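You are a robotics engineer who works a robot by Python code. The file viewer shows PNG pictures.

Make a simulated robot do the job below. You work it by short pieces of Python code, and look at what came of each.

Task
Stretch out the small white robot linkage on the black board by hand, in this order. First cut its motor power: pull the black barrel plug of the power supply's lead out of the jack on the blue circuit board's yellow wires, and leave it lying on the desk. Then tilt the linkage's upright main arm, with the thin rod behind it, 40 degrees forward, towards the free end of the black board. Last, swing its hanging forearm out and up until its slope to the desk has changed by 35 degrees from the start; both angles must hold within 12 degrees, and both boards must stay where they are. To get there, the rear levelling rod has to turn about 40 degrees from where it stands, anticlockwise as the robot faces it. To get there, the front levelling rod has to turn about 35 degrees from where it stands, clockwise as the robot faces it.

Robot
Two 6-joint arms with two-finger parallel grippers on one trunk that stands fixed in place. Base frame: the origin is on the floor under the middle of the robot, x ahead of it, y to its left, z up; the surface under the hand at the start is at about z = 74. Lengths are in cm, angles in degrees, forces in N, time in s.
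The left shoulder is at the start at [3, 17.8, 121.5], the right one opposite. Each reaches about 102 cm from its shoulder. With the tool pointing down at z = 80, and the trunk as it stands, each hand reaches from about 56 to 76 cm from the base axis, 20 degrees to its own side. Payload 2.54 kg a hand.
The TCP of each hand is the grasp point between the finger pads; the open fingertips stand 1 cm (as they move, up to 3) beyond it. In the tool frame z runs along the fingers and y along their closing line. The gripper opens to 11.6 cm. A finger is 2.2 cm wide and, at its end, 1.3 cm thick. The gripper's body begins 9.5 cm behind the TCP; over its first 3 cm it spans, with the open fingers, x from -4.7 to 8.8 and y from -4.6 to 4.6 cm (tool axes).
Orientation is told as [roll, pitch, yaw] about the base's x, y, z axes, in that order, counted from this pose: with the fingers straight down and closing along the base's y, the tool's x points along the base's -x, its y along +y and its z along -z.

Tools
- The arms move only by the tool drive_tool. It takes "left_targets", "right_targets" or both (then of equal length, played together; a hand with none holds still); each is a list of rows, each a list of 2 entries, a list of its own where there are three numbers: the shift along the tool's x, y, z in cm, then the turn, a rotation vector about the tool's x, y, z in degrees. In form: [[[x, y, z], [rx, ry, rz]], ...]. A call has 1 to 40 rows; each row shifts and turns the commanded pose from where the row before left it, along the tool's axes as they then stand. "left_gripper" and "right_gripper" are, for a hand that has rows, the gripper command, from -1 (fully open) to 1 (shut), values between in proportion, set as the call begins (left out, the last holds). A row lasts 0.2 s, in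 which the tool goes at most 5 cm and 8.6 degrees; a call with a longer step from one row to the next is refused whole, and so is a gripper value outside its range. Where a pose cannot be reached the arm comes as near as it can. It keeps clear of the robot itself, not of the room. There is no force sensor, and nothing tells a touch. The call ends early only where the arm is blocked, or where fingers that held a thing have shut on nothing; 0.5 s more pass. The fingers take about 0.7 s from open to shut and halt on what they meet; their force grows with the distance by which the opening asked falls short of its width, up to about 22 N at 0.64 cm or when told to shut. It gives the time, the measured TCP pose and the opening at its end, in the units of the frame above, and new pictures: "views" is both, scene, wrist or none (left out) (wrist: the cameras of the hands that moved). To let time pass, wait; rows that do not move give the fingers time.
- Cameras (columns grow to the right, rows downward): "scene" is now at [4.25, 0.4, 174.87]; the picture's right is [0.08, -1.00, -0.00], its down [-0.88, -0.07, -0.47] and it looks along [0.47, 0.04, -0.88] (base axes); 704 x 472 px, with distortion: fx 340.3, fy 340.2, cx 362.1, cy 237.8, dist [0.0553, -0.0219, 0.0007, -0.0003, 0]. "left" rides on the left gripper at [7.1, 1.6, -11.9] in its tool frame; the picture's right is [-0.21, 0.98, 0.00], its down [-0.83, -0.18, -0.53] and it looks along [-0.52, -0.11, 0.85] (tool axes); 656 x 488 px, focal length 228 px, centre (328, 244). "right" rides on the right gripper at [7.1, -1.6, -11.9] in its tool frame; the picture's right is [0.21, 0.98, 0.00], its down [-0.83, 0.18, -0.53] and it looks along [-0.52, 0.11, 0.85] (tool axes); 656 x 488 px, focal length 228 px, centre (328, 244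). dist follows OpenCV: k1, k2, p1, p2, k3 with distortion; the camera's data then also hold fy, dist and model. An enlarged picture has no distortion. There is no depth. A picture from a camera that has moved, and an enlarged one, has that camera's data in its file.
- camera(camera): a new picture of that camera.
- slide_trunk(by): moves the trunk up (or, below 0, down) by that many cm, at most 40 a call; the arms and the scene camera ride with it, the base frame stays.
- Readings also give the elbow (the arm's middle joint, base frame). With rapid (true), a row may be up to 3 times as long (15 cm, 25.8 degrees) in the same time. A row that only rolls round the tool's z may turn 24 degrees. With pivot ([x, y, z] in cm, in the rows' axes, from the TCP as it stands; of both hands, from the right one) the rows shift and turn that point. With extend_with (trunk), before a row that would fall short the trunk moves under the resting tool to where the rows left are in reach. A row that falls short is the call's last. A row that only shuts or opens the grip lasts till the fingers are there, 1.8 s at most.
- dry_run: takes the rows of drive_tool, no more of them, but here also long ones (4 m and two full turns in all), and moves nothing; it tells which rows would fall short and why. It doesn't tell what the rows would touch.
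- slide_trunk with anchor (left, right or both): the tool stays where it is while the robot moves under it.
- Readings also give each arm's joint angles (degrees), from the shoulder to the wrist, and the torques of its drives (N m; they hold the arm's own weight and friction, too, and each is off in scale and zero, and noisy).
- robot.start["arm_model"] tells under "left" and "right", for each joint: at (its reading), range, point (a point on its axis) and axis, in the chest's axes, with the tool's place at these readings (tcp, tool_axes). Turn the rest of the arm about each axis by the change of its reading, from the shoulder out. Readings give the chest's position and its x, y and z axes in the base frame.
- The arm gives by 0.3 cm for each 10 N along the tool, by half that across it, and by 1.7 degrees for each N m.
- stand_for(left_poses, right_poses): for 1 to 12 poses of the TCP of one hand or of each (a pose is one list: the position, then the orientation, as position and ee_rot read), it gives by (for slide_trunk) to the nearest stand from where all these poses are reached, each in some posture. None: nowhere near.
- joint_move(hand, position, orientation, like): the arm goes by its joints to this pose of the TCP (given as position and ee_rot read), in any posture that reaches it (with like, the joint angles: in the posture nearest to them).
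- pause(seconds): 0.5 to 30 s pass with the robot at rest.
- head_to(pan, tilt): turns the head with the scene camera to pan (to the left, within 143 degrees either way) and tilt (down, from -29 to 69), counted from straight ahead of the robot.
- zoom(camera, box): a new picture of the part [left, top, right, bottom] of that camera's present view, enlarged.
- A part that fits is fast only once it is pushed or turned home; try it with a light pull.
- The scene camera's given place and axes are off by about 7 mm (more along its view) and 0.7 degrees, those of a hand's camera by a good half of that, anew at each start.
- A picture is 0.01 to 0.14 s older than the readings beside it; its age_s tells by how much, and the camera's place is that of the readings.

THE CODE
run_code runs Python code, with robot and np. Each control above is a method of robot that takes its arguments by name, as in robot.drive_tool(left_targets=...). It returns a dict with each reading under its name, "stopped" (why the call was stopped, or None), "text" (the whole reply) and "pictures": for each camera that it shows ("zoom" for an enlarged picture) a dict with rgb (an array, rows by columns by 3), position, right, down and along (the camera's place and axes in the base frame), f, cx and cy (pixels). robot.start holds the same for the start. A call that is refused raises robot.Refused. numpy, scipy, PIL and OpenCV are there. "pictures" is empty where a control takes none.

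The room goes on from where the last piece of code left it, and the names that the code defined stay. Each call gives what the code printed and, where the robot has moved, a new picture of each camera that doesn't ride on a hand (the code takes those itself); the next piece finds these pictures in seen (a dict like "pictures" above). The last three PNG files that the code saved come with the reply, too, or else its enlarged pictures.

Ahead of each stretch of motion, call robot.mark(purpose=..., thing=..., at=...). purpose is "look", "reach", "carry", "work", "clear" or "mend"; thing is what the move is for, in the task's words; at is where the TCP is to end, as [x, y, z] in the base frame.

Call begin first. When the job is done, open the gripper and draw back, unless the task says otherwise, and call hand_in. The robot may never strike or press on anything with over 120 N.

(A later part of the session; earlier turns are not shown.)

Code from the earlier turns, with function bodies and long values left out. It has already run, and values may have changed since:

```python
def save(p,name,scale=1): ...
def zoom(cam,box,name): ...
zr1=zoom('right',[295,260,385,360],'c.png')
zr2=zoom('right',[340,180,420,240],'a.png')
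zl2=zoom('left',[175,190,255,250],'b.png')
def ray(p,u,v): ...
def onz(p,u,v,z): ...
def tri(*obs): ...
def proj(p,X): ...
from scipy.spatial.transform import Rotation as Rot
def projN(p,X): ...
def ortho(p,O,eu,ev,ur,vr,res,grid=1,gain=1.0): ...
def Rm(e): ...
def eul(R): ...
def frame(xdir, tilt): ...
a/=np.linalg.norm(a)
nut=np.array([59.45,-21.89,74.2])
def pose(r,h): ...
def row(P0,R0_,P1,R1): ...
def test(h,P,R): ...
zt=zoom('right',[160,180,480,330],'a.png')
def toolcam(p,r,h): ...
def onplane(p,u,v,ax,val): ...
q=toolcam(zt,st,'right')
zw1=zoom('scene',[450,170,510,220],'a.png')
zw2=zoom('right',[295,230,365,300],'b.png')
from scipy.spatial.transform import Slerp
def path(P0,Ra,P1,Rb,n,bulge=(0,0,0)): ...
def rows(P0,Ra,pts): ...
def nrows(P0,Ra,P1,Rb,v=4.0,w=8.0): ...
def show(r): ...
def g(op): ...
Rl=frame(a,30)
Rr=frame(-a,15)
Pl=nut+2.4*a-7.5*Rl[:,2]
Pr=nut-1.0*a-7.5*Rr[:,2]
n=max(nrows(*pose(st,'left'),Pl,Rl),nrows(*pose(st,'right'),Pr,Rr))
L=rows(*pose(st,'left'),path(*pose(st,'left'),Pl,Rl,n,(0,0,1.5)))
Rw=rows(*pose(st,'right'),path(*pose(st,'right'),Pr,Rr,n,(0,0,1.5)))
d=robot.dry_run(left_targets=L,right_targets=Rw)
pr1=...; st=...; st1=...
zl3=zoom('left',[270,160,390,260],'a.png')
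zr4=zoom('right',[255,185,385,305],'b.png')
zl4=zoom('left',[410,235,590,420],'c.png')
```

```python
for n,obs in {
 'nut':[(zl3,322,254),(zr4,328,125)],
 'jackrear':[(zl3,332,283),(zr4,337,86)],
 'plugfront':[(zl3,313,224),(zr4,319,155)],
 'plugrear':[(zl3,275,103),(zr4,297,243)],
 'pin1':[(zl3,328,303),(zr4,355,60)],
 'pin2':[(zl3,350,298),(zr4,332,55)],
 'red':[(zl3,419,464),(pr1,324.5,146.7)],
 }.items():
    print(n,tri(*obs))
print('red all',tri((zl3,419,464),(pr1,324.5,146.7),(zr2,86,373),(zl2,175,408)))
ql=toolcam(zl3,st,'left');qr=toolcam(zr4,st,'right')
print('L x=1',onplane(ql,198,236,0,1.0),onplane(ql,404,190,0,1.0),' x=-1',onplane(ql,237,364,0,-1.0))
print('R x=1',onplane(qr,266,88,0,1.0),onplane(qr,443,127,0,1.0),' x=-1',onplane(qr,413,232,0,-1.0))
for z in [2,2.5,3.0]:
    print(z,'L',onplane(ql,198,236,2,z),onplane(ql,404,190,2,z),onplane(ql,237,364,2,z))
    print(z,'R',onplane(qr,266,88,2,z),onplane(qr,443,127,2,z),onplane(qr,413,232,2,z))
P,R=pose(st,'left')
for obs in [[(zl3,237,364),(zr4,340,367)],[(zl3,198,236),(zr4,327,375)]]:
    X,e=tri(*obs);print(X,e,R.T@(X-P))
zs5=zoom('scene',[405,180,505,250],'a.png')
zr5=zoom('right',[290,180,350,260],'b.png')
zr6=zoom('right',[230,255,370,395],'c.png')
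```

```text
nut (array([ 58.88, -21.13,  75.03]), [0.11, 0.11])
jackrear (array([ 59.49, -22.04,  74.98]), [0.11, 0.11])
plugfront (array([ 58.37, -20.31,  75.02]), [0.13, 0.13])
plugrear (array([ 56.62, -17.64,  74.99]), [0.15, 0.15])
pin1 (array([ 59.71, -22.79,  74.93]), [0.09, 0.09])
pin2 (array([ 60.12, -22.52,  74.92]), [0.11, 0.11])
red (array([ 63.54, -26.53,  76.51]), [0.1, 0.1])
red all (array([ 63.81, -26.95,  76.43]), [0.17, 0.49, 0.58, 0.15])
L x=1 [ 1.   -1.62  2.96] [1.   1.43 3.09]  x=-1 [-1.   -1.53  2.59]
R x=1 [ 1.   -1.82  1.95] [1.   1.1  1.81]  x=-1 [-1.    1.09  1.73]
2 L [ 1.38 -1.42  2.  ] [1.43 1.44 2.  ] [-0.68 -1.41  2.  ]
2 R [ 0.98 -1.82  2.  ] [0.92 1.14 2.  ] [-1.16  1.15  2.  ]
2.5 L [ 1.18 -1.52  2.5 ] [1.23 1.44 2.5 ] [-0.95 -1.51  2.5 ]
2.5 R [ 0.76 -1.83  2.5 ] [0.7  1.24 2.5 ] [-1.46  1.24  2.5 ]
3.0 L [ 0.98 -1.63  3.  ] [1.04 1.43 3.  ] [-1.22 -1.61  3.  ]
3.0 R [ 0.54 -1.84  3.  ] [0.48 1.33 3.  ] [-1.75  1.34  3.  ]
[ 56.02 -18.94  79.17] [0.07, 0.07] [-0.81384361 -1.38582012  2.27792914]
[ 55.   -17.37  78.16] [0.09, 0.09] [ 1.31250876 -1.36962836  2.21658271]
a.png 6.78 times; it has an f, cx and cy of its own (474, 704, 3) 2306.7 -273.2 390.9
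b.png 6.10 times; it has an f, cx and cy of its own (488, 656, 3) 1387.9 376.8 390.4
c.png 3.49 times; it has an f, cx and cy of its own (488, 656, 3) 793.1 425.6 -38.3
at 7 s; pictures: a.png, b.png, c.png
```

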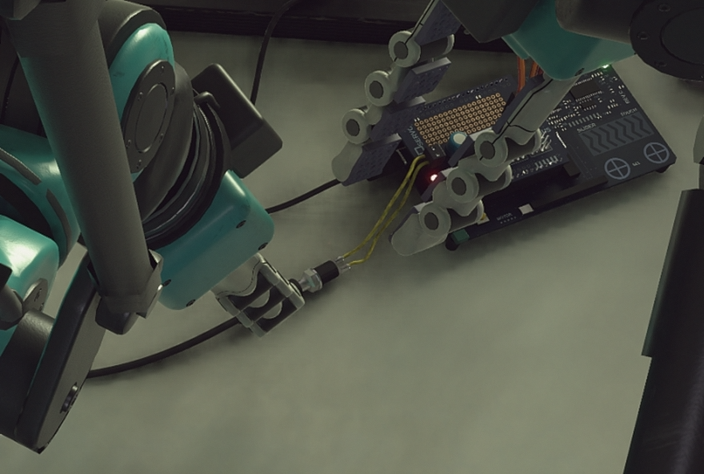

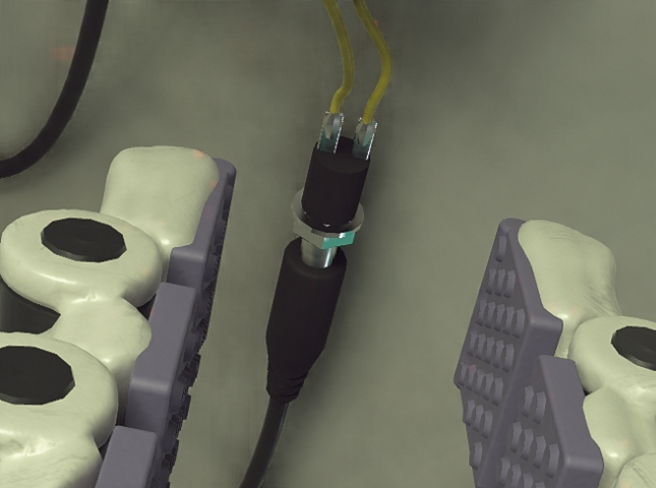

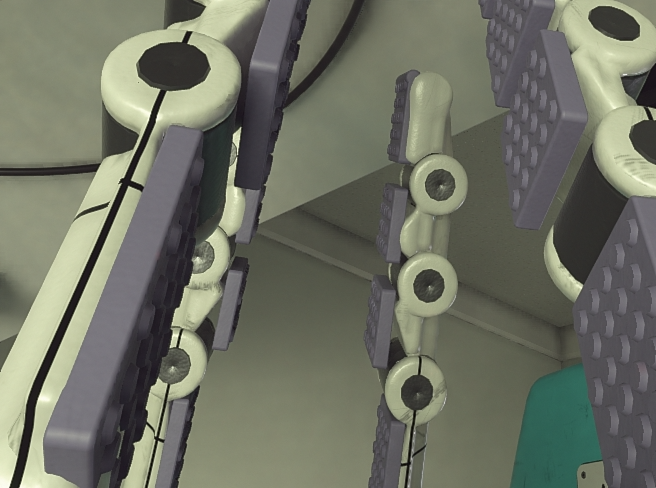

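```python
from scipy.optimize import least_squares
st0=robot.start
PI={}  # name -> (picture, camera, state id)
STS={0:st0,1:st1}
def reg(name,cam,sid): PI[name]=(globals()[name],cam,sid)
for n_ in ['zs0','zs1','zs2','zs3','zs4','zf','zf2','zw1']: reg(n_,'scene',0)
for n_ in ['zr1','zr2','zr3','zt','zw2','c0right']: reg(n_,'right',0)
for n_ in ['zl1','zl2','zt2','c0left']: reg(n_,'left',0)
for n_ in ['zl3','zl4','pl1']: reg(n_,'left',1)
for n_ in ['zr4','zr5','zr6','pr1']: reg(n_,'right',1)
reg('zs5','scene',1)
OB={
 'nut':[('zs2',226,321),('zr2',302,239),('zl2',289,204),('zl3',322,254),('zr5',327,219),('zs5',311,280)],
 'jackrear':[('zs2',253,307),('zr2',262,255),('zl2',269,236),('zl3',332,283),('zr5',340,160),('zs5',335,268)],
 'plugfront':[('zs2',211,331),('zr2',329,231),('zl2',303,188),('zl3',313,224),('zr5',315,263)],
 'plugrear':[('zs2',142,365),('zr2',440,195),('zl2',365,108),('zl3',275,103),('zr5',283,393)],
 'red':[('zs2',366,205),('zr2',86,373),('zl2',175,408),('zl3',419,464),('pr1',324.5,146.7),('zs5',434,177)],
 'green':[('zs2',372,213),('zr2',83,361),('zl2',162,398),('zl3',401,467),('pr1',331,148.5)],
 'green2':[('zs2',561,70),('zw2',177,92),('zw1',379,344)],
 'ybtn':[('zs2',418,246),('zr2',19,304),('zl2',101,369),('zl3',331,463),('pr1',365,128)],
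 'tri_front':[('zs3',251,182),('zr3',414,359)],
 'tri_mid':[('zs3',358,245),('zr3',275,268)],
 'tri_rear':[('zs3',533,211),('zr3',133,305)],
 'rodtop':[('zs3',471,136),('zr3',176,380)],
 'wrist_front':[('zs4',125,165),('zr3',586,95),('zl4',455,243)],
 'wrist_mid':[('zs4',177,183),('zr3',512,60),('zl4',395,210)],
 'wrist_rear':[('zs4',225,205),('zr3',460,33),('zl4',346,200)],
 'rear_low':[('zs4',474,279),('zr1',262,163),('zl4',191,229)],
 'main_screw':[('zs4',453,89),('zr3',303,150),('zl4',294,342)],
 'fore_screw':[('zs3',122,270),('zr3',440,230),('zl4',411,375)],
 'bb_farleft':[('zs0',208,133),('zr1',486,262),('zl1',607,176),('pl1',626.5,210)],
}
# finger pad tip corners: (picture,u,v,hand,sign x,sign y)
FO=[('zt',523,219,'right',1,1),('zt',499,268,'right',-1,1),('zt',140,143,'right',1,-1),('zt',141,205,'right',-1,-1),
('zt2',512,145,'left',1,1),('zt2',512,206,'left',-1,1),('zt2',137,223,'left',1,-1),('zt2',164,275,'left',-1,-1),
('zf',377,360,'right',-1,-1),('zf',389,407,'right',1,-1),
('zl3',198,236,'left',1,-1),('zl3',404,190,'left',1,1),('zl3',237,364,'left',-1,-1),
('zr4',266,88,'right',1,-1),('zr4',443,127,'right',1,1),('zr4',413,232,'right',-1,1),
('zr4',340,367,'left',-1,-1),('zr4',327,375,'left',1,-1),('zs5',343,185,'right',-1,-1)]
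CAMS=['scene','left','right']
def corr(p,e):
    A=np.stack([p['right'],p['down'],p['along']],1)
    B=A@Rot.from_rotvec(e[3:],degrees=True).as_matrix()
    q=dict(p);q['position']=p['position']+A@e[:3];q['right'],q['down'],q['along']=B.T;return q
def bundle(verbose=True):
    global E,PT,FG,EJ
    names=list(OB);keys=sorted({(c,s) for _,c,s in PI.values()})
    X0=np.array([tri(*[(PI[n][0],u,v) for n,u,v in OB[k]])[0] for k in names])
    x0=np.r_[np.zeros(18),[1.05,0.05,1.0,2.5],np.zeros(6*len(keys)),X0.ravel()]
    def f(x,lab=None):
        e=x[:18].reshape(3,6);w,off,zo,z3=x[18:22];J=x[22:22+6*len(keys)].reshape(-1,6);X=x[22+6*len(keys):].reshape(-1,3)
        C={n:corr(p,e[CAMS.index(c)]+J[keys.index((c,s))]) for n,(p,c,s) in PI.items()}
        r=[]
        for k,Xk in zip(names,X):
            for n,u,v in OB[k]:
                sg=max(0.8,C[n]['f']/700) if PI[n][1]!='scene' else max(1.5,C[n]['f']/1400)
                d=(proj(C[n],Xk)-[u,v])/sg;r+=list(d)
                if lab is not None: lab.append((k,n,d.round(1)))
        for n,u,v,h,sx,sy in FO:
            s=STS[PI[n][2]];P,R=pose(s,h);op=s[h+'_opening']
            d=(proj(C[n],P+R@np.array([sx*w,sy*(op/2+off),zo if op>11 else z3]))-[u,v])/2.5;r+=list(d)
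            if lab is not None: lab.append((h,n,d.round(1)))
        r+=list(e[0]/[.5,.5,.8,.5,.5,.5])+list(e[1]/.3)+list(e[2]/.3)+[(w-1.05)/.1,(off-.05)/.1,(zo-1)/.2]+list((J/[.05,.05,.05,.08,.08,.08]).ravel())
        return np.array(r)
    s=least_squares(f,x0,loss='soft_l1',f_scale=2)
    sd=np.sqrt(np.diag(np.linalg.inv(s.jac.T@s.jac)))
    E=dict(zip(CAMS,s.x[:18].reshape(3,6)));FG=s.x[18:22];EJ=dict(zip(keys,s.x[22:22+6*len(keys)].reshape(-1,6)));PT=dict(zip(names,s.x[22+6*len(keys):].reshape(-1,3)))
    if verbose:
        print('cost',s.cost);[print(c,E[c].round(2)) for c in CAMS];print('finger',FG.round(2),sd[18:22].round(2))
        for k,d in zip(names,sd[22+6*len(keys):].reshape(-1,3)): print(k,PT[k].round(2),d.round(2))
        lab=[];f(s.x,lab);print([l for l in lab if np.abs(l[2]).max()>2])
bundle()
```

```text
cost 29.08721397636127
scene [-0.57 -0.03 -0.34 -0.03  0.01  0.9 ]
left [ 0.08  0.08 -0.14  0.02 -0.22  0.38]
right [ 0.24 -0.38  0.15 -0.07  0.35  0.21]
finger [1.08 0.05 0.91 2.7 ] [0.02 0.02 0.11 0.09]
nut [ 58.93 -21.5   74.79] [0.03 0.04 0.07]
jackrear [ 59.59 -22.47  74.79] [0.03 0.04 0.07]
plugfront [ 58.45 -20.75  74.78] [0.03 0.04 0.07]
plugrear [ 56.69 -18.04  74.67] [0.03 0.04 0.07]
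red [ 63.62 -26.93  76.44] [0.04 0.05 0.08]
green [ 63.23 -27.15  76.44] [0.04 0.05 0.08]
green2 [ 71.48 -35.89  75.07] [0.2  0.09 0.29]
ybtn [ 62.38 -29.26  75.35] [0.04 0.05 0.08]
tri_front [ 79.55 -25.36  96.79] [0.18 0.09 0.17]
tri_mid [ 79.93 -28.64  94.43] [0.2  0.09 0.19]
tri_rear [ 79.4  -32.25  96.39] [0.2  0.09 0.19]
rodtop [ 81.31 -30.81  96.89] [0.21 0.09 0.18]
wrist_front [ 80.28 -19.24  86.9 ] [0.1  0.08 0.11]
wrist_mid [ 81.07 -21.01  85.3 ] [0.1  0.08 0.11]
wrist_rear [ 80.99 -22.59  84.5 ] [0.11 0.08 0.11]
rear_low [ 79.03 -29.45  84.28] [0.1  0.08 0.11]
main_screw [ 80.88 -27.57  89.85] [0.1  0.08 0.11]
fore_screw [ 81.61 -23.65  91.33] [0.1  0.08 0.11]
bb_farleft [ 92.79 -11.63  75.86] [0.18 0.11 0.18]
[]
at 7 s; pictures: none, as the robot has not moved
```

```python
nut=PT['nut'].copy();a=PT['plugrear']-PT['jackrear'];a[2]=0;a/=np.linalg.norm(a)
Rl=frame(a,35);Rr=frame(-a,5)
def at_s(s,z): X=nut+s*a;X[2]=z;return X
Pl=at_s(2.55,74.33)-Rl@np.array([1.08,0,2.85]);Pr=at_s(-1.9,74.35)-Rr@np.array([1.08,0,2.85])
print(Pl,Pr)
L=rows(*pose(st,'left'),path(*pose(st,'left'),Pl,Rl,7))
Rw=rows(*pose(st,'right'),path(*pose(st,'right'),Pr,Rr,7))
d=robot.dry_run(left_targets=L,right_targets=Rw);print(d['text'])
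if 'every row is in reach' in d['text']:
    robot.mark(purpose='reach',thing='barrel plug (left hand) and its jack (right hand)',at=Pl.round(1).tolist())
    st=robot.drive_tool(left_targets=L,right_targets=Rw,views='wrist');show(st);st2=st;STS[2]=st
    pl2=st['pictures']['left'];pr2=st['pictures']['right']
    zl5=zoom('left',[260,150,400,280],'a.png')
    zr7=zoom('right',[260,160,400,290],'b.png')
    zs6=zoom('scene',[405,190,485,250],'c.png')
```

```text
[ 57.12699214 -18.73390035  77.28404588] [ 59.51965495 -22.39368557  77.28328309]
every row is in reach
stopped None
time 8.4
left_position [57.02, -18.85, 77.29]
left_ee_rot [-0.1, -34.8, -57.2]
left_opening 2.95
left_joint angles [-28.2, 61.4, 0.0, 159.8, 18.8, 59.9, -34.2]
left_joint torques [0.44, -24.78, 0.6, -5.78, 0.57, -0.81, -0.06]
right_position [59.66, -22.38, 77.32]
right_ee_rot [0.1, -5.0, 122.9]
right_opening 2.99
right_joint angles [6.2, 59.1, 0.0, 147.6, 3.7, 93.0, -129.0]
right_joint torques [0.19, -23.55, 0.49, -8.0, 0.22, 0.16, 0.09]
chest position [0.31, -0.13, 111.36]
a.png 3.75 times; it has an f, cx and cy of its own (488, 656, 3) 854.1 320.5 352.9
b.png 3.75 times; it has an f, cx and cy of its own (488, 656, 3) 854.1 320.5 315.3
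c.png 7.90 times; it has an f, cx and cy of its own (474, 704, 3) 2689.0 -299.9 377.3
at 8 s; pictures: scene, a.png, b.png, c.png
```

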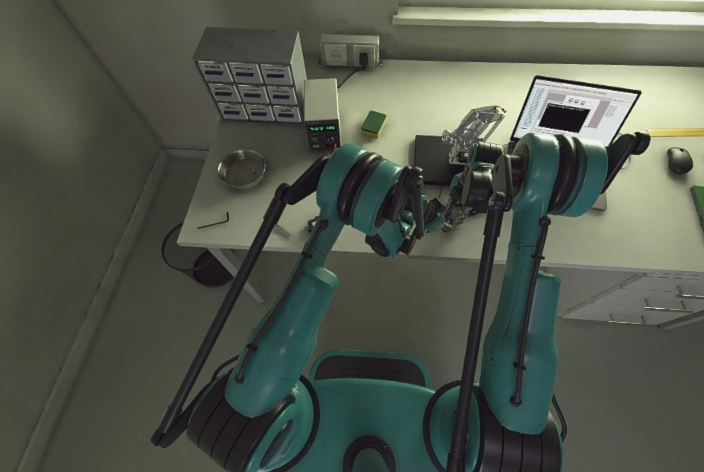

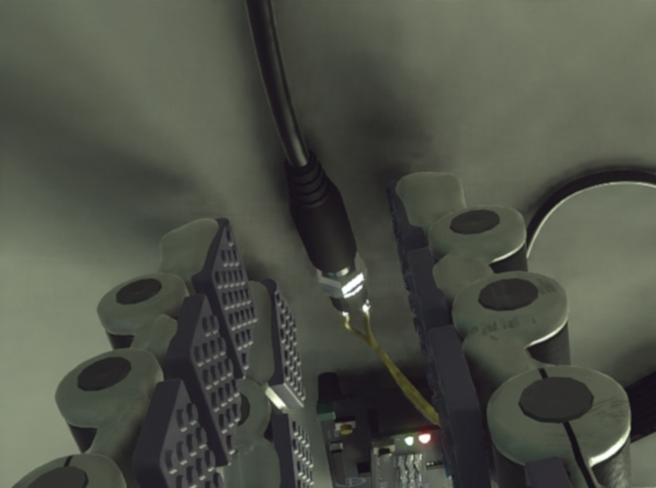

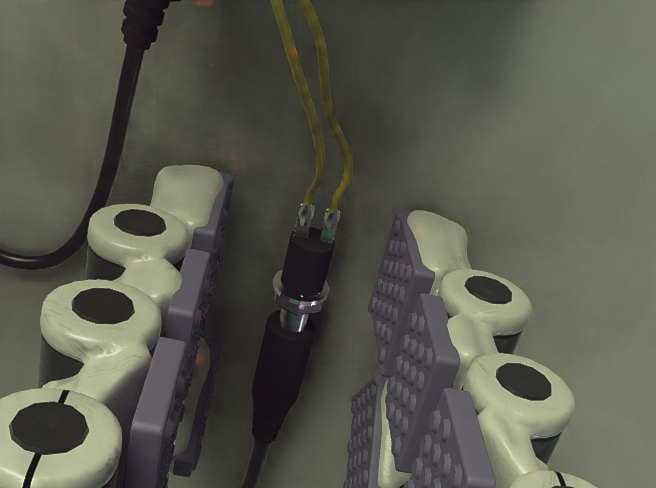

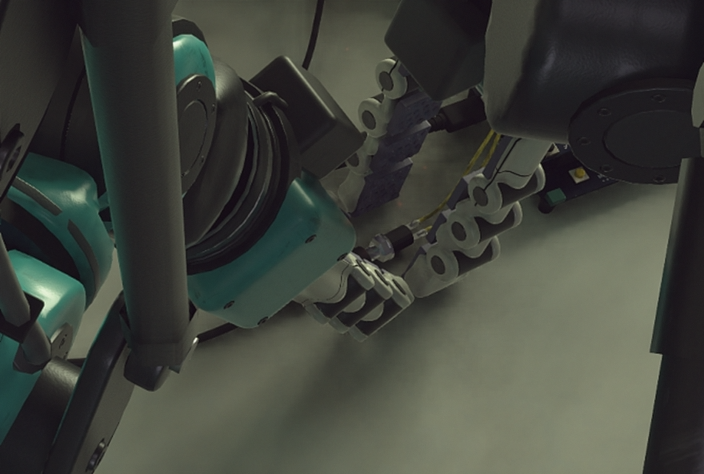

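```python
reg('zl5','left',2);reg('zr7','right',2);reg('zs6','scene',2)
OB['nut']+=[('zl5',343,281),('zr7',301,291),('zs6',381,247)]
OB['jackrear']+=[('zr7',312,245),('zs6',408,234)]
OB['plugfront']+=[('zl5',334,256),('zr7',291,328)]
OB['plugrear']+=[('zl5',299,163),('zr7',264,436)]
OB['red']+=[('zl5',425,438)];OB['green']+=[('zl5',410,441)];OB['ybtn']+=[('zl5',347,429),('zs6',579,172)]
FO+=[('zl5',228,220,'left',1,-1),('zl5',387,183,'left',1,1),('zl5',273,280,'right',-1,1),('zr7',234,175,'right',1,-1),('zr7',397,211,'right',1,1),('zr7',368,308,'right',-1,1)]
bundle()
b=np.cross([0,0,1],a)
for h in ['left','right']:
    P,R=pose(st,h)
    for sx in [1,-1]:
        X=P+R@[sx*FG[0],0,FG[3]]-PT['nut'];print(h,sx,round(X@a,2),round(X@b,2),round(X[2],2))
```

```text
cost 41.75438841908672
scene [-0.49 -0.02 -0.22 -0.02 -0.02  0.93]
left [ 0.02  0.05 -0.08 -0.03 -0.23  0.41]
right [ 0.25 -0.44  0.24 -0.1   0.36  0.21]
finger [1.08 0.04 0.98 2.79] [0.02 0.02 0.09 0.08]
nut [ 58.96 -21.51  74.77] [0.02 0.03 0.06]
jackrear [ 59.58 -22.45  74.78] [0.02 0.03 0.06]
plugfront [ 58.45 -20.73  74.73] [0.02 0.03 0.06]
plugrear [ 56.7  -18.05  74.63] [0.03 0.03 0.06]
red [ 63.61 -26.92  76.4 ] [0.04 0.04 0.07]
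green [ 63.23 -27.13  76.41] [0.04 0.04 0.07]
green2 [ 71.47 -35.88  75.03] [0.19 0.09 0.29]
ybtn [ 62.38 -29.23  75.32] [0.04 0.04 0.07]
tri_front [ 79.52 -25.36  96.75] [0.18 0.09 0.16]
tri_mid [ 79.9  -28.64  94.39] [0.19 0.08 0.18]
tri_rear [ 79.37 -32.24  96.35] [0.2  0.08 0.18]
rodtop [ 81.27 -30.81  96.85] [0.21 0.09 0.18]
wrist_front [ 80.25 -19.24  86.86] [0.1  0.08 0.1 ]
wrist_mid [ 81.04 -21.01  85.27] [0.1  0.08 0.1 ]
wrist_rear [ 80.96 -22.59  84.47] [0.1  0.08 0.1 ]
rear_low [ 79.01 -29.44  84.25] [0.1  0.08 0.1 ]
main_screw [ 80.85 -27.56  89.81] [0.1  0.08 0.1 ]
fore_screw [ 81.58 -23.65  91.29] [0.1  0.08 0.1 ]
bb_farleft [ 92.76 -11.64  75.84] [0.18 0.11 0.17]
[]
left 1 2.58 0.18 -0.39
left -1 0.8 0.19 0.84
right 1 -1.95 -0.1 -0.33
right -1 0.21 -0.11 -0.14
at 8 s; pictures: none, as the robot has not moved
```

```python
def shift(h,v):
    P,R=pose(st,h);return [(R.T@np.array(v,float)).tolist(),[0,0,0]]
Z=[[0,0,0],[0,0,0]];up=np.array([0,0,1.])
robot.mark(purpose='reach',thing='barrel plug (left hand) and its jack (right hand)',at=(pose(st,'left')[0]-0.17*b-0.08*up).round(1).tolist())
st=robot.drive_tool(left_targets=[shift('left',-0.17*b-0.08*up),Z,Z],right_targets=[shift('right',0.1*b-0.12*up),Z,Z],left_gripper=1,right_gripper=1);show(st)
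zl6=zoom('left',[260,150,400,280],'a.png')
zr8=zoom('right',[260,160,400,290],'b.png')
zs7=zoom('scene',[405,190,485,250],'c.png')
```

```text
stopped None
time 9.1
left_position [57.05, -18.61, 77.22]
left_ee_rot [-0.2, -35.3, -56.9]
left_opening 1.09
left_joint angles [-27.9, 61.6, 0.0, 160.0, 19.2, 59.8, -34.5]
left_joint torques [-0.01, -25.58, 0.63, -5.44, 0.93, -0.54, -0.14]
right_position [59.6, -22.4, 77.26]
right_ee_rot [0.1, -4.9, 122.9]
right_opening 1.07
right_joint angles [6.1, 59.2, 0.0, 147.8, 3.6, 92.9, -129.0]
right_joint torques [-0.12, -23.27, 0.35, -8.6, 0.46, -0.14, 0.05]
chest position [0.3, -0.11, 111.36]
a.png 3.75 times; it has an f, cx and cy of its own (488, 656, 3) 854.1 320.5 352.9
b.png 3.75 times; it has an f, cx and cy of its own (488, 656, 3) 854.1 320.5 315.3
c.png 7.90 times; it has an f, cx and cy of its own (474, 704, 3) 2689.0 -299.9 377.3
at 9 s; pictures: scene, a.png, b.png, c.png
```

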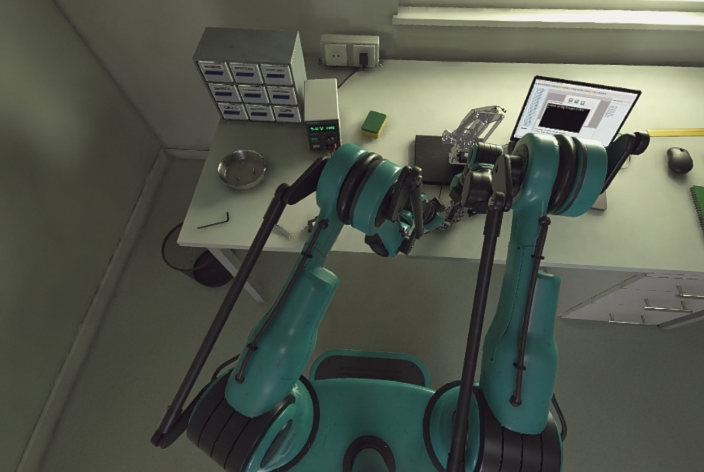

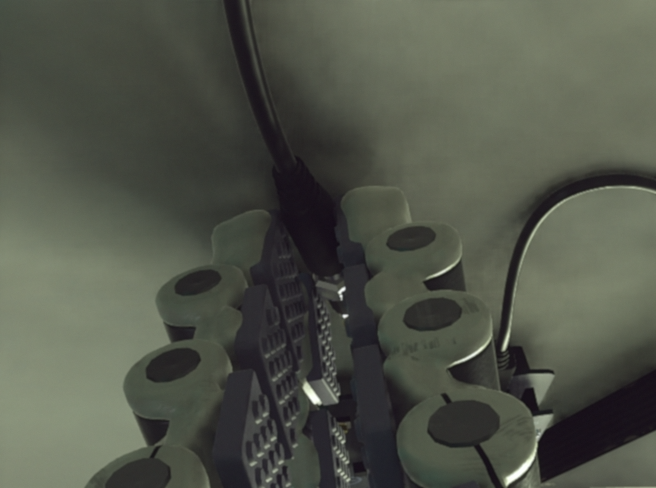

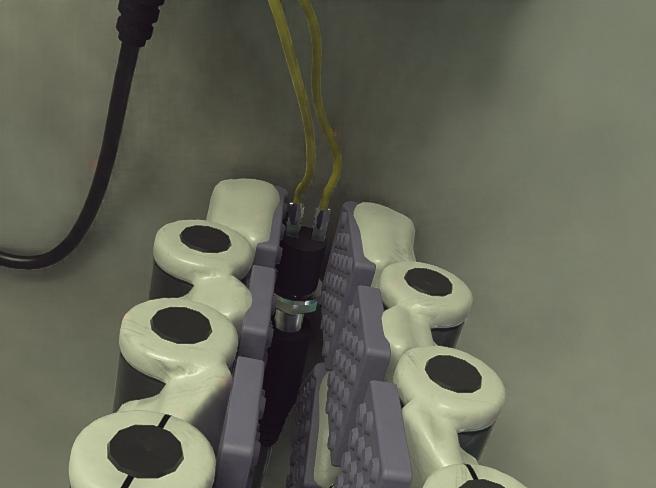

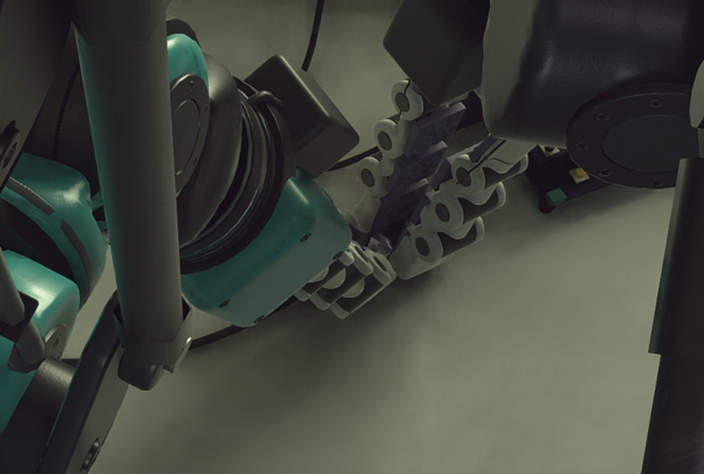

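```python
steps=[0.25*a,0.4*a,0.5*a,0.6*a,0.7*a,0.8*a,0.7*a,0.35*a]
L=[shift('left',s) for s in steps]
d=robot.dry_run(left_targets=L);print(d['text'])
if 'every row is in reach' in d['text']:
    robot.mark(purpose='work',thing='barrel plug: pull it out of the jack',at=(pose(st,'left')[0]+sum(steps)).round(1).tolist())
    st=robot.drive_tool(left_targets=L);show(st)
    zl7=zoom('left',[260,150,400,280],'a.png')
    zr9=zoom('right',[230,60,430,300],'b.png')
    zs8=zoom('scene',[405,190,485,250],'c.png')
```

```text
every row is in reach
stopped None
time 11.1
left_position [54.69, -15.1, 77.31]
left_ee_rot [0.0, -35.0, -57.2]
left_opening 1.09
left_joint angles [-25.7, 59.7, 0.0, 165.7, 20.1, 60.6, -36.9]
left_joint torques [0.55, -24.19, 0.43, -4.51, 0.55, -0.79, -0.04]
right_position [59.57, -22.45, 77.28]
right_ee_rot [0.1, -4.9, 123.1]
right_opening 1.07
right_joint angles [6.2, 59.1, 0.0, 147.8, 3.7, 92.9, -129.1]
right_joint torques [0.52, -23.03, 0.51, -8.16, 0.18, 0.17, 0.09]
chest position [0.29, -0.1, 111.36]
a.png 3.75 times; it has an f, cx and cy of its own (488, 656, 3) 854.1 320.5 352.9
b.png 2.03 times; it has an f, cx and cy of its own (488, 656, 3) 462.6 323.9 374.1
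c.png 7.90 times; it has an f, cx and cy of its own (474, 704, 3) 2689.0 -299.9 377.3
at 11 s; pictures: scene, a.png, b.png, c.png
```

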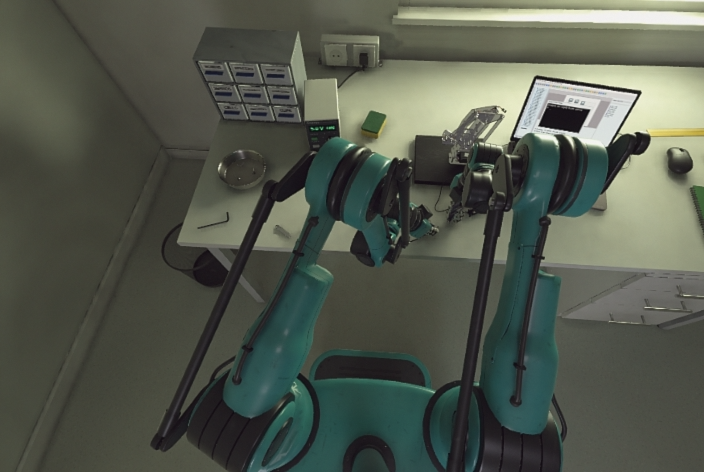

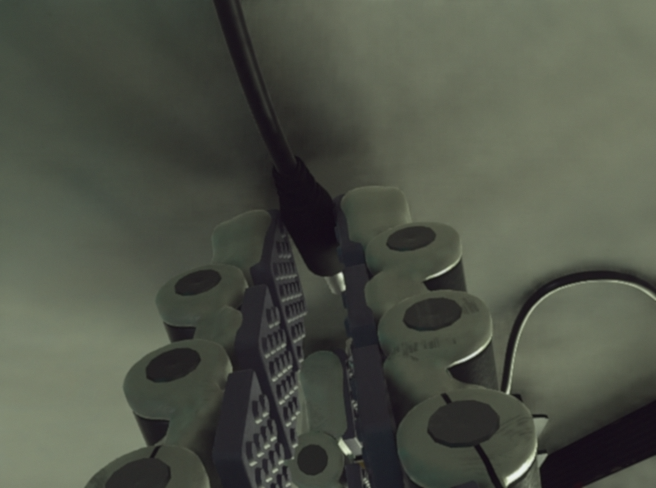

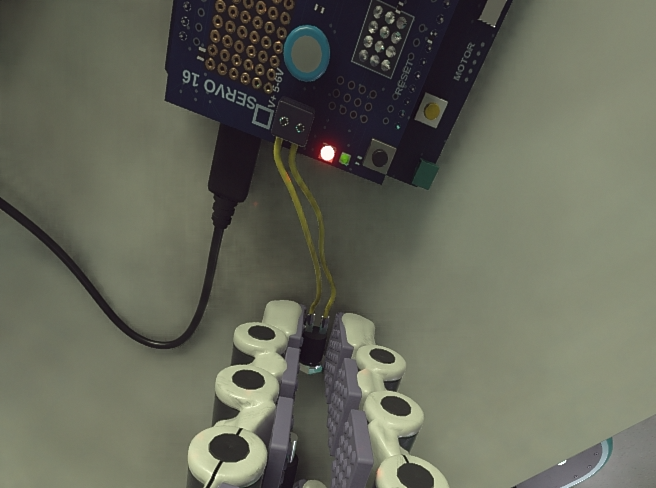

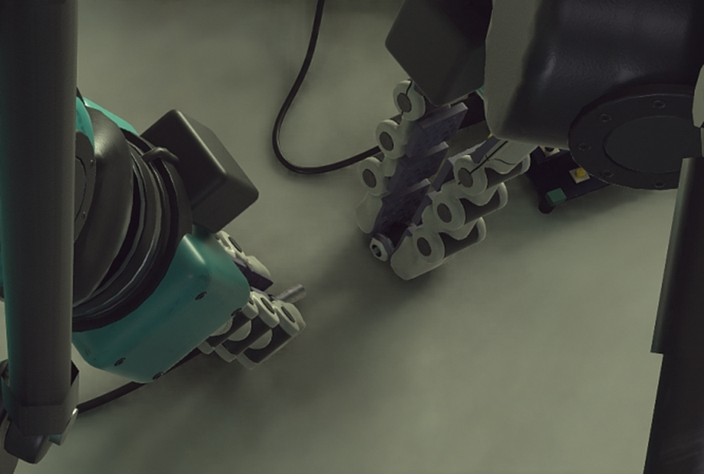

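```python
def C(p,cam): return corr(p,E[cam])
save(ortho(C(zl4,'left'),[81,0,0],[0,-1,0],[0,0,1],(14,36),(75,100),36,1,1.3),'a.png')
save(ortho(C(zr1,'right'),[81,0,0],[0,-1,0],[0,0,1],(14,36),(75,100),36,1,1.3),'b.png')
zs9=zoom('scene',[432,95,522,175],'x.png')
save(ortho(C(zs9,'scene'),[81,0,0],[0,-1,0],[0,0,1],(14,36),(75,100),36,1,1.3),'c.png')
import os;os.remove('x.png')
```

```text
x.png 5.98 times; it has an f, cx and cy of its own (474, 704, 3) 2033.8 -327.1 845.1
at 11 s; pictures: a.png, b.png, c.png
```

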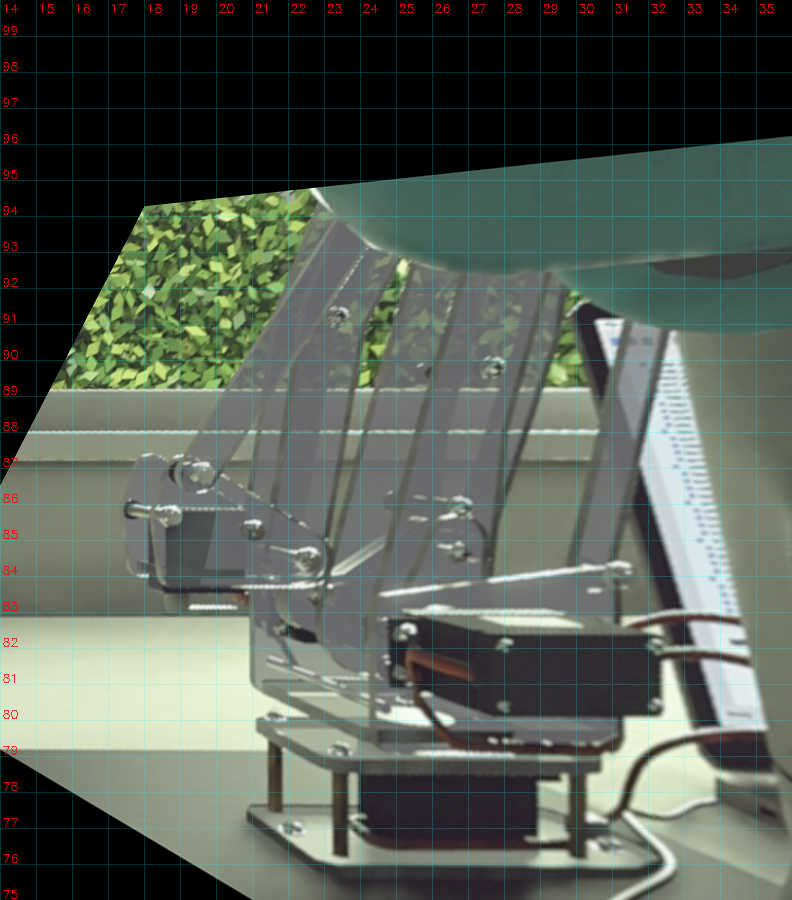

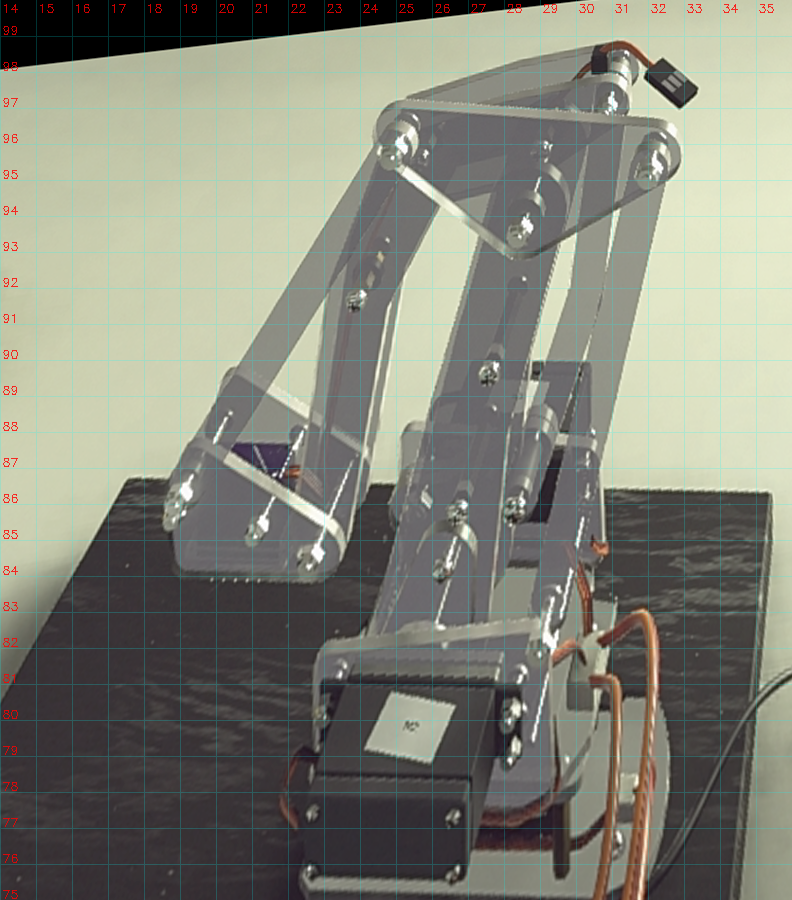

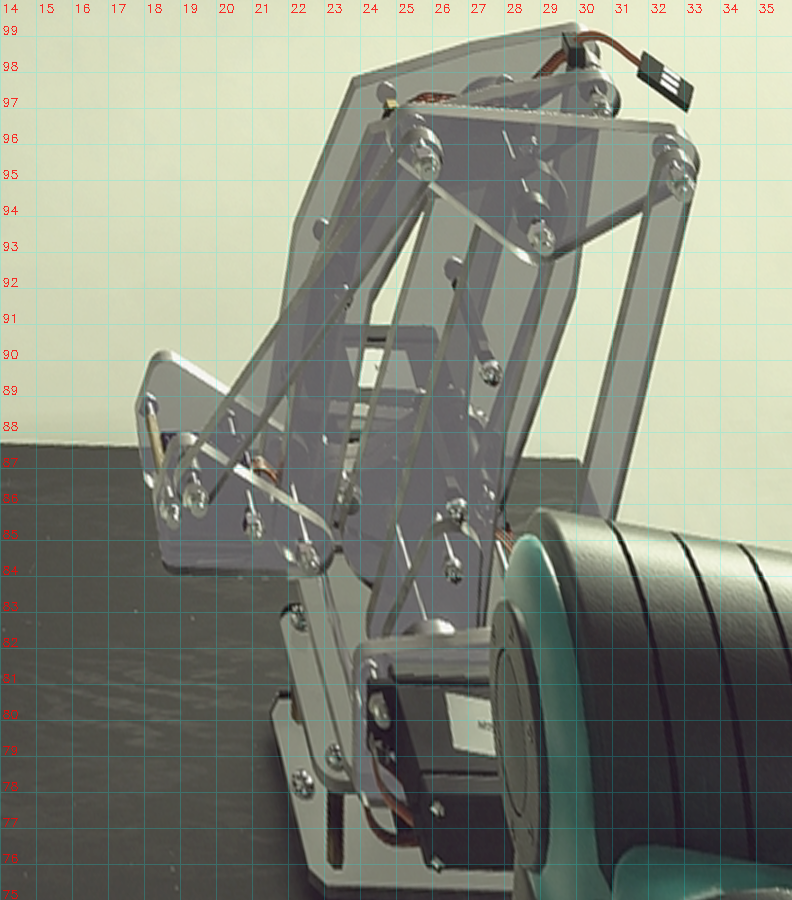

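```python
ex=np.array([1.,0,0])
def uhat(phi): t=np.radians(phi);return np.array([0,np.sin(t),np.cos(t)])
def rodframe(phi,p=25):
    u=uhat(phi);t=np.radians(p);z=np.cos(t)*ex-np.sin(t)*u;x=-np.sin(t)*ex-np.cos(t)*u
    return np.stack([x,np.cross(z,x),z],1)
def ang(lo,hi): d=hi-lo;return round(float(np.degrees(np.arctan2(d[1],d[2]))),1),round(float(np.hypot(d[1],d[2])),2)
print(ang(PT['rear_low'],PT['tri_rear']),ang(PT['wrist_front'],PT['tri_front']),ang(PT['wrist_rear'],PT['tri_mid']))
piv=np.array([80.2,-29.44,84.25])
Rg=rodframe(-13);Pg=piv+7*uhat(-13)-2.8*Rg[:,2];Ppre=Pg-4.5*Rg[:,2]
def bez(P0,Pc,P1,Ra,Rb,n,r0=0.0):
    sl=Slerp([0,1],Rot.from_matrix([Ra,Rb]));w=np.ones(n);w[0]=w[-1]=0.45;w[1]=w[-2]=0.8
    s=np.clip(np.cumsum(w)/w.sum(),0,1)
    return [((1-t)**2*P0+2*t*(1-t)*Pc+t*t*P1,sl(float(np.clip((t-r0)/(1-r0),0,1))).as_matrix()) for t in s]
P0,Ra=pose(st,'right');print(np.degrees(Rot.from_matrix(Ra.T@Rg).magnitude()),Ppre,eul(Rg))
n=20
Rw=[Z,Z]+rows(P0,Ra,bez(P0,P0+[0.5,-1,15],Ppre,Ra,Rg,n,0.07))
print(max(np.linalg.norm(r[1]) for r in Rw))
P0l,Ral=pose(st,'left');Pl=np.array([54,2,93.])
L=[Z,Z]+rows(P0l,Ral,bez(P0l,P0l+[0,1,11],Pl,Ral,Ral,12))+[Z]*(n-12)
print(robot.dry_run(left_targets=L,right_targets=Rw)['text'])
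# whole later plan
pts=[(Ppre,Rg),(Pg,Rg)]
for ph in [-3,7,17,27]:
    R=rodframe(ph);pts.append((piv+7*uhat(ph)-2.8*R[:,2],R))
pts.append((pts[-1][0]-4*R[:,2],R))
top=np.array([80.5,-25.36,96.75])+12.42*(uhat(27)-uhat(-13))
R=rodframe(-31.7);pts.append((top-8.5*uhat(-31.7)-6.8*R[:,2],R))
for ph in [-31.7,-40,-50,-60,-66.7]:
    R=rodframe(ph);pts.append((top-8.5*uhat(ph)-2.8*R[:,2],R))
pts.append((pts[-1][0]-10*R[:,2],R))
print(robot.dry_run(left_targets=[row(P0l,Ral,Pl,Ral)]+[Z]*(len(pts)-1),right_targets=rows(P0,Ra,pts))['text'])
```

```text
(-13.1, 12.42) (-31.7, 11.62) (-31.3, 11.62)
137.8648138176346 [ 73.58395315 -31.70865687  94.07663251] [ 28.64692733 -62.0160632  -25.75308407]
8.013066772312417
every row is in reach
right hand would fall short: row 14 (row 14: joint 3 at its end (1 is at the shoulder); short by 4.1 cm and 0.0 degrees; the last pose is in reach with the trunk moved by -5.0 cm; with extend_with the robot looks for a place from which the rows are in reach)
at 11 s; pictures: scene
```

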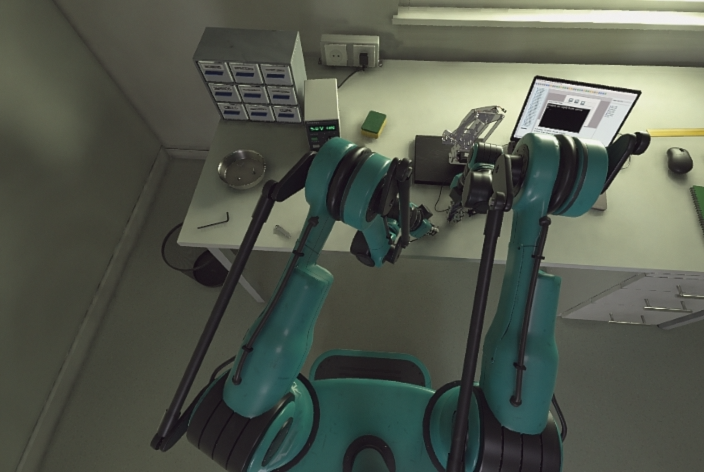

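```python
robot.mark(purpose='clear',thing='barrel plug and jack, left lying on the desk',at=P0l.round(1).tolist())
st=robot.drive_tool(left_targets=[Z],right_targets=[Z],left_gripper=g(3.0),right_gripper=g(3.0));print(st['stopped'],st['left_opening'],st['right_opening'])
if st['stopped'] is None and min(st['left_opening'],st['right_opening'])>2.3:
    robot.mark(purpose='reach',thing='thin rear rod of the main arm',at=Ppre.round(1).tolist())
    st=robot.drive_tool(left_targets=L[2:],right_targets=Rw[2:],left_gripper=-1,views='wrist');show(st);STS[3]=st
    pl3=st['pictures']['left'];pr3=st['pictures']['right']
    save(pl3,'a.png');save(pr3,'b.png')
    zs10=zoom('scene',[380,95,530,255],'c.png')
```

```text
None 3.03 2.96
stopped None
time 16.3
left_position [54.15, 2.11, 93.0]
left_ee_rot [0.2, -35.1, -57.3]
left_opening 11.61
left_joint angles [-5.0, 30.1, 0.0, 151.7, 29.1, 69.2, -57.8]
left_joint torques [0.63, -18.19, 0.8, -6.72, 0.93, -0.54, -0.03]
right_position [73.62, -31.57, 94.22]
right_ee_rot [28.7, -62.3, -25.6]
right_opening 2.96
right_joint angles [18.5, 50.1, 0.0, 155.5, 43.1, 33.7, -34.3]
right_joint torques [0.01, -21.75, 0.4, -8.22, 0.75, -1.09, 0.11]
chest position [0.26, -0.07, 111.36]
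c.png 2.98 times; it has an f, cx and cy of its own (474, 704, 3) 1014.3 78.1 422.1
at 16 s; pictures: scene, a.png, b.png, c.png
```

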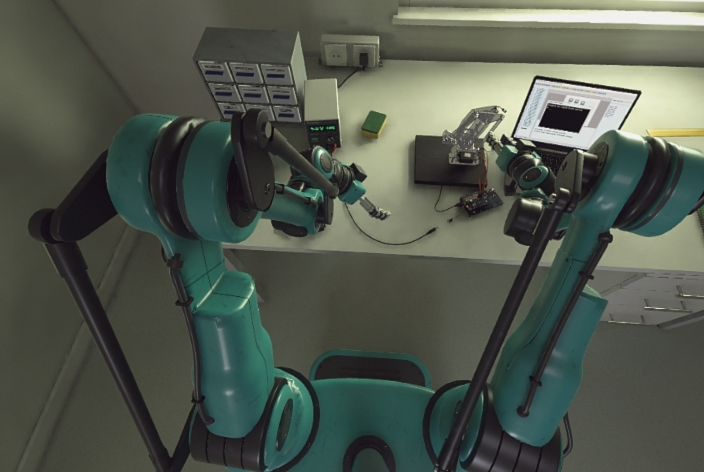

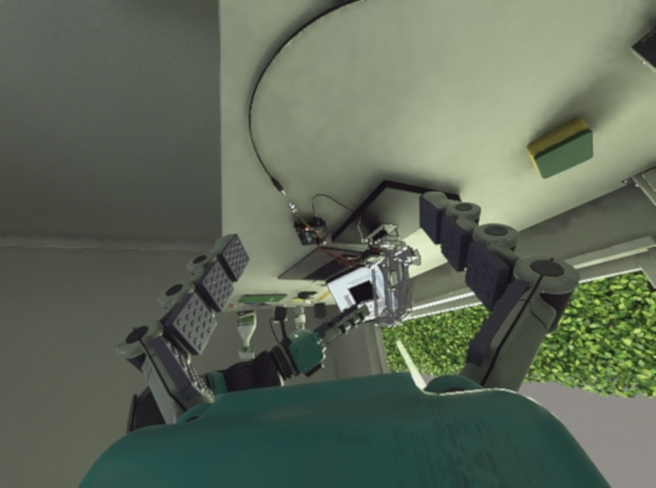

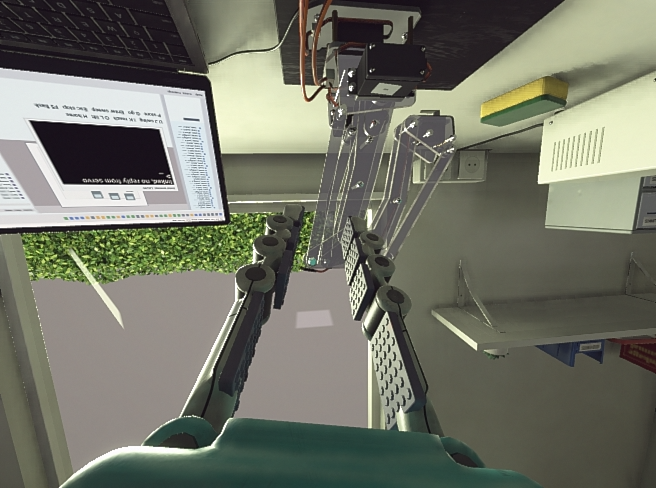

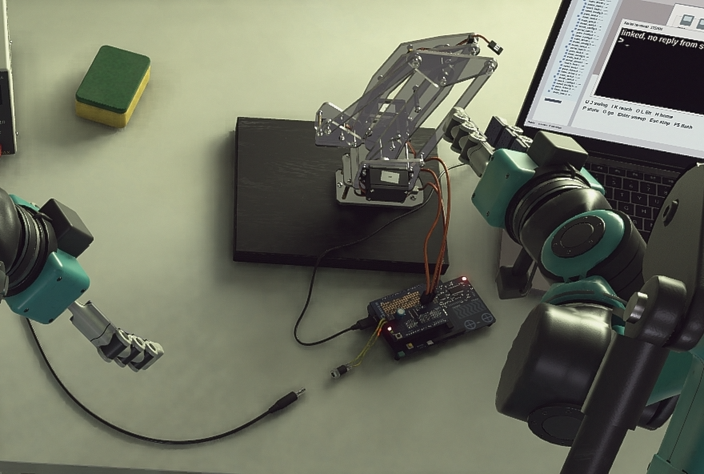

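```python
zr10=zoom('right',[300,70,470,200],'a.png')
zl8=zoom('left',[340,220,440,335],'b.png')
zs11=zoom('scene',[435,100,515,170],'c.png')
save(zr10,'a.png',1.6);save(zl8,'b.png',2);save(zs11,'c.png',1.6)
```

```text
a.png 3.75 times; it has an f, cx and cy of its own (488, 656, 3) 854.1 114.0 653.2
b.png 4.24 times; it has an f, cx and cy of its own (488, 656, 3) 965.5 64.9 101.8
c.png 6.83 times; it has an f, cx and cy of its own (474, 704, 3) 2322.6 -410.4 931.8
at 16 s; pictures: a.png, b.png, c.png
```

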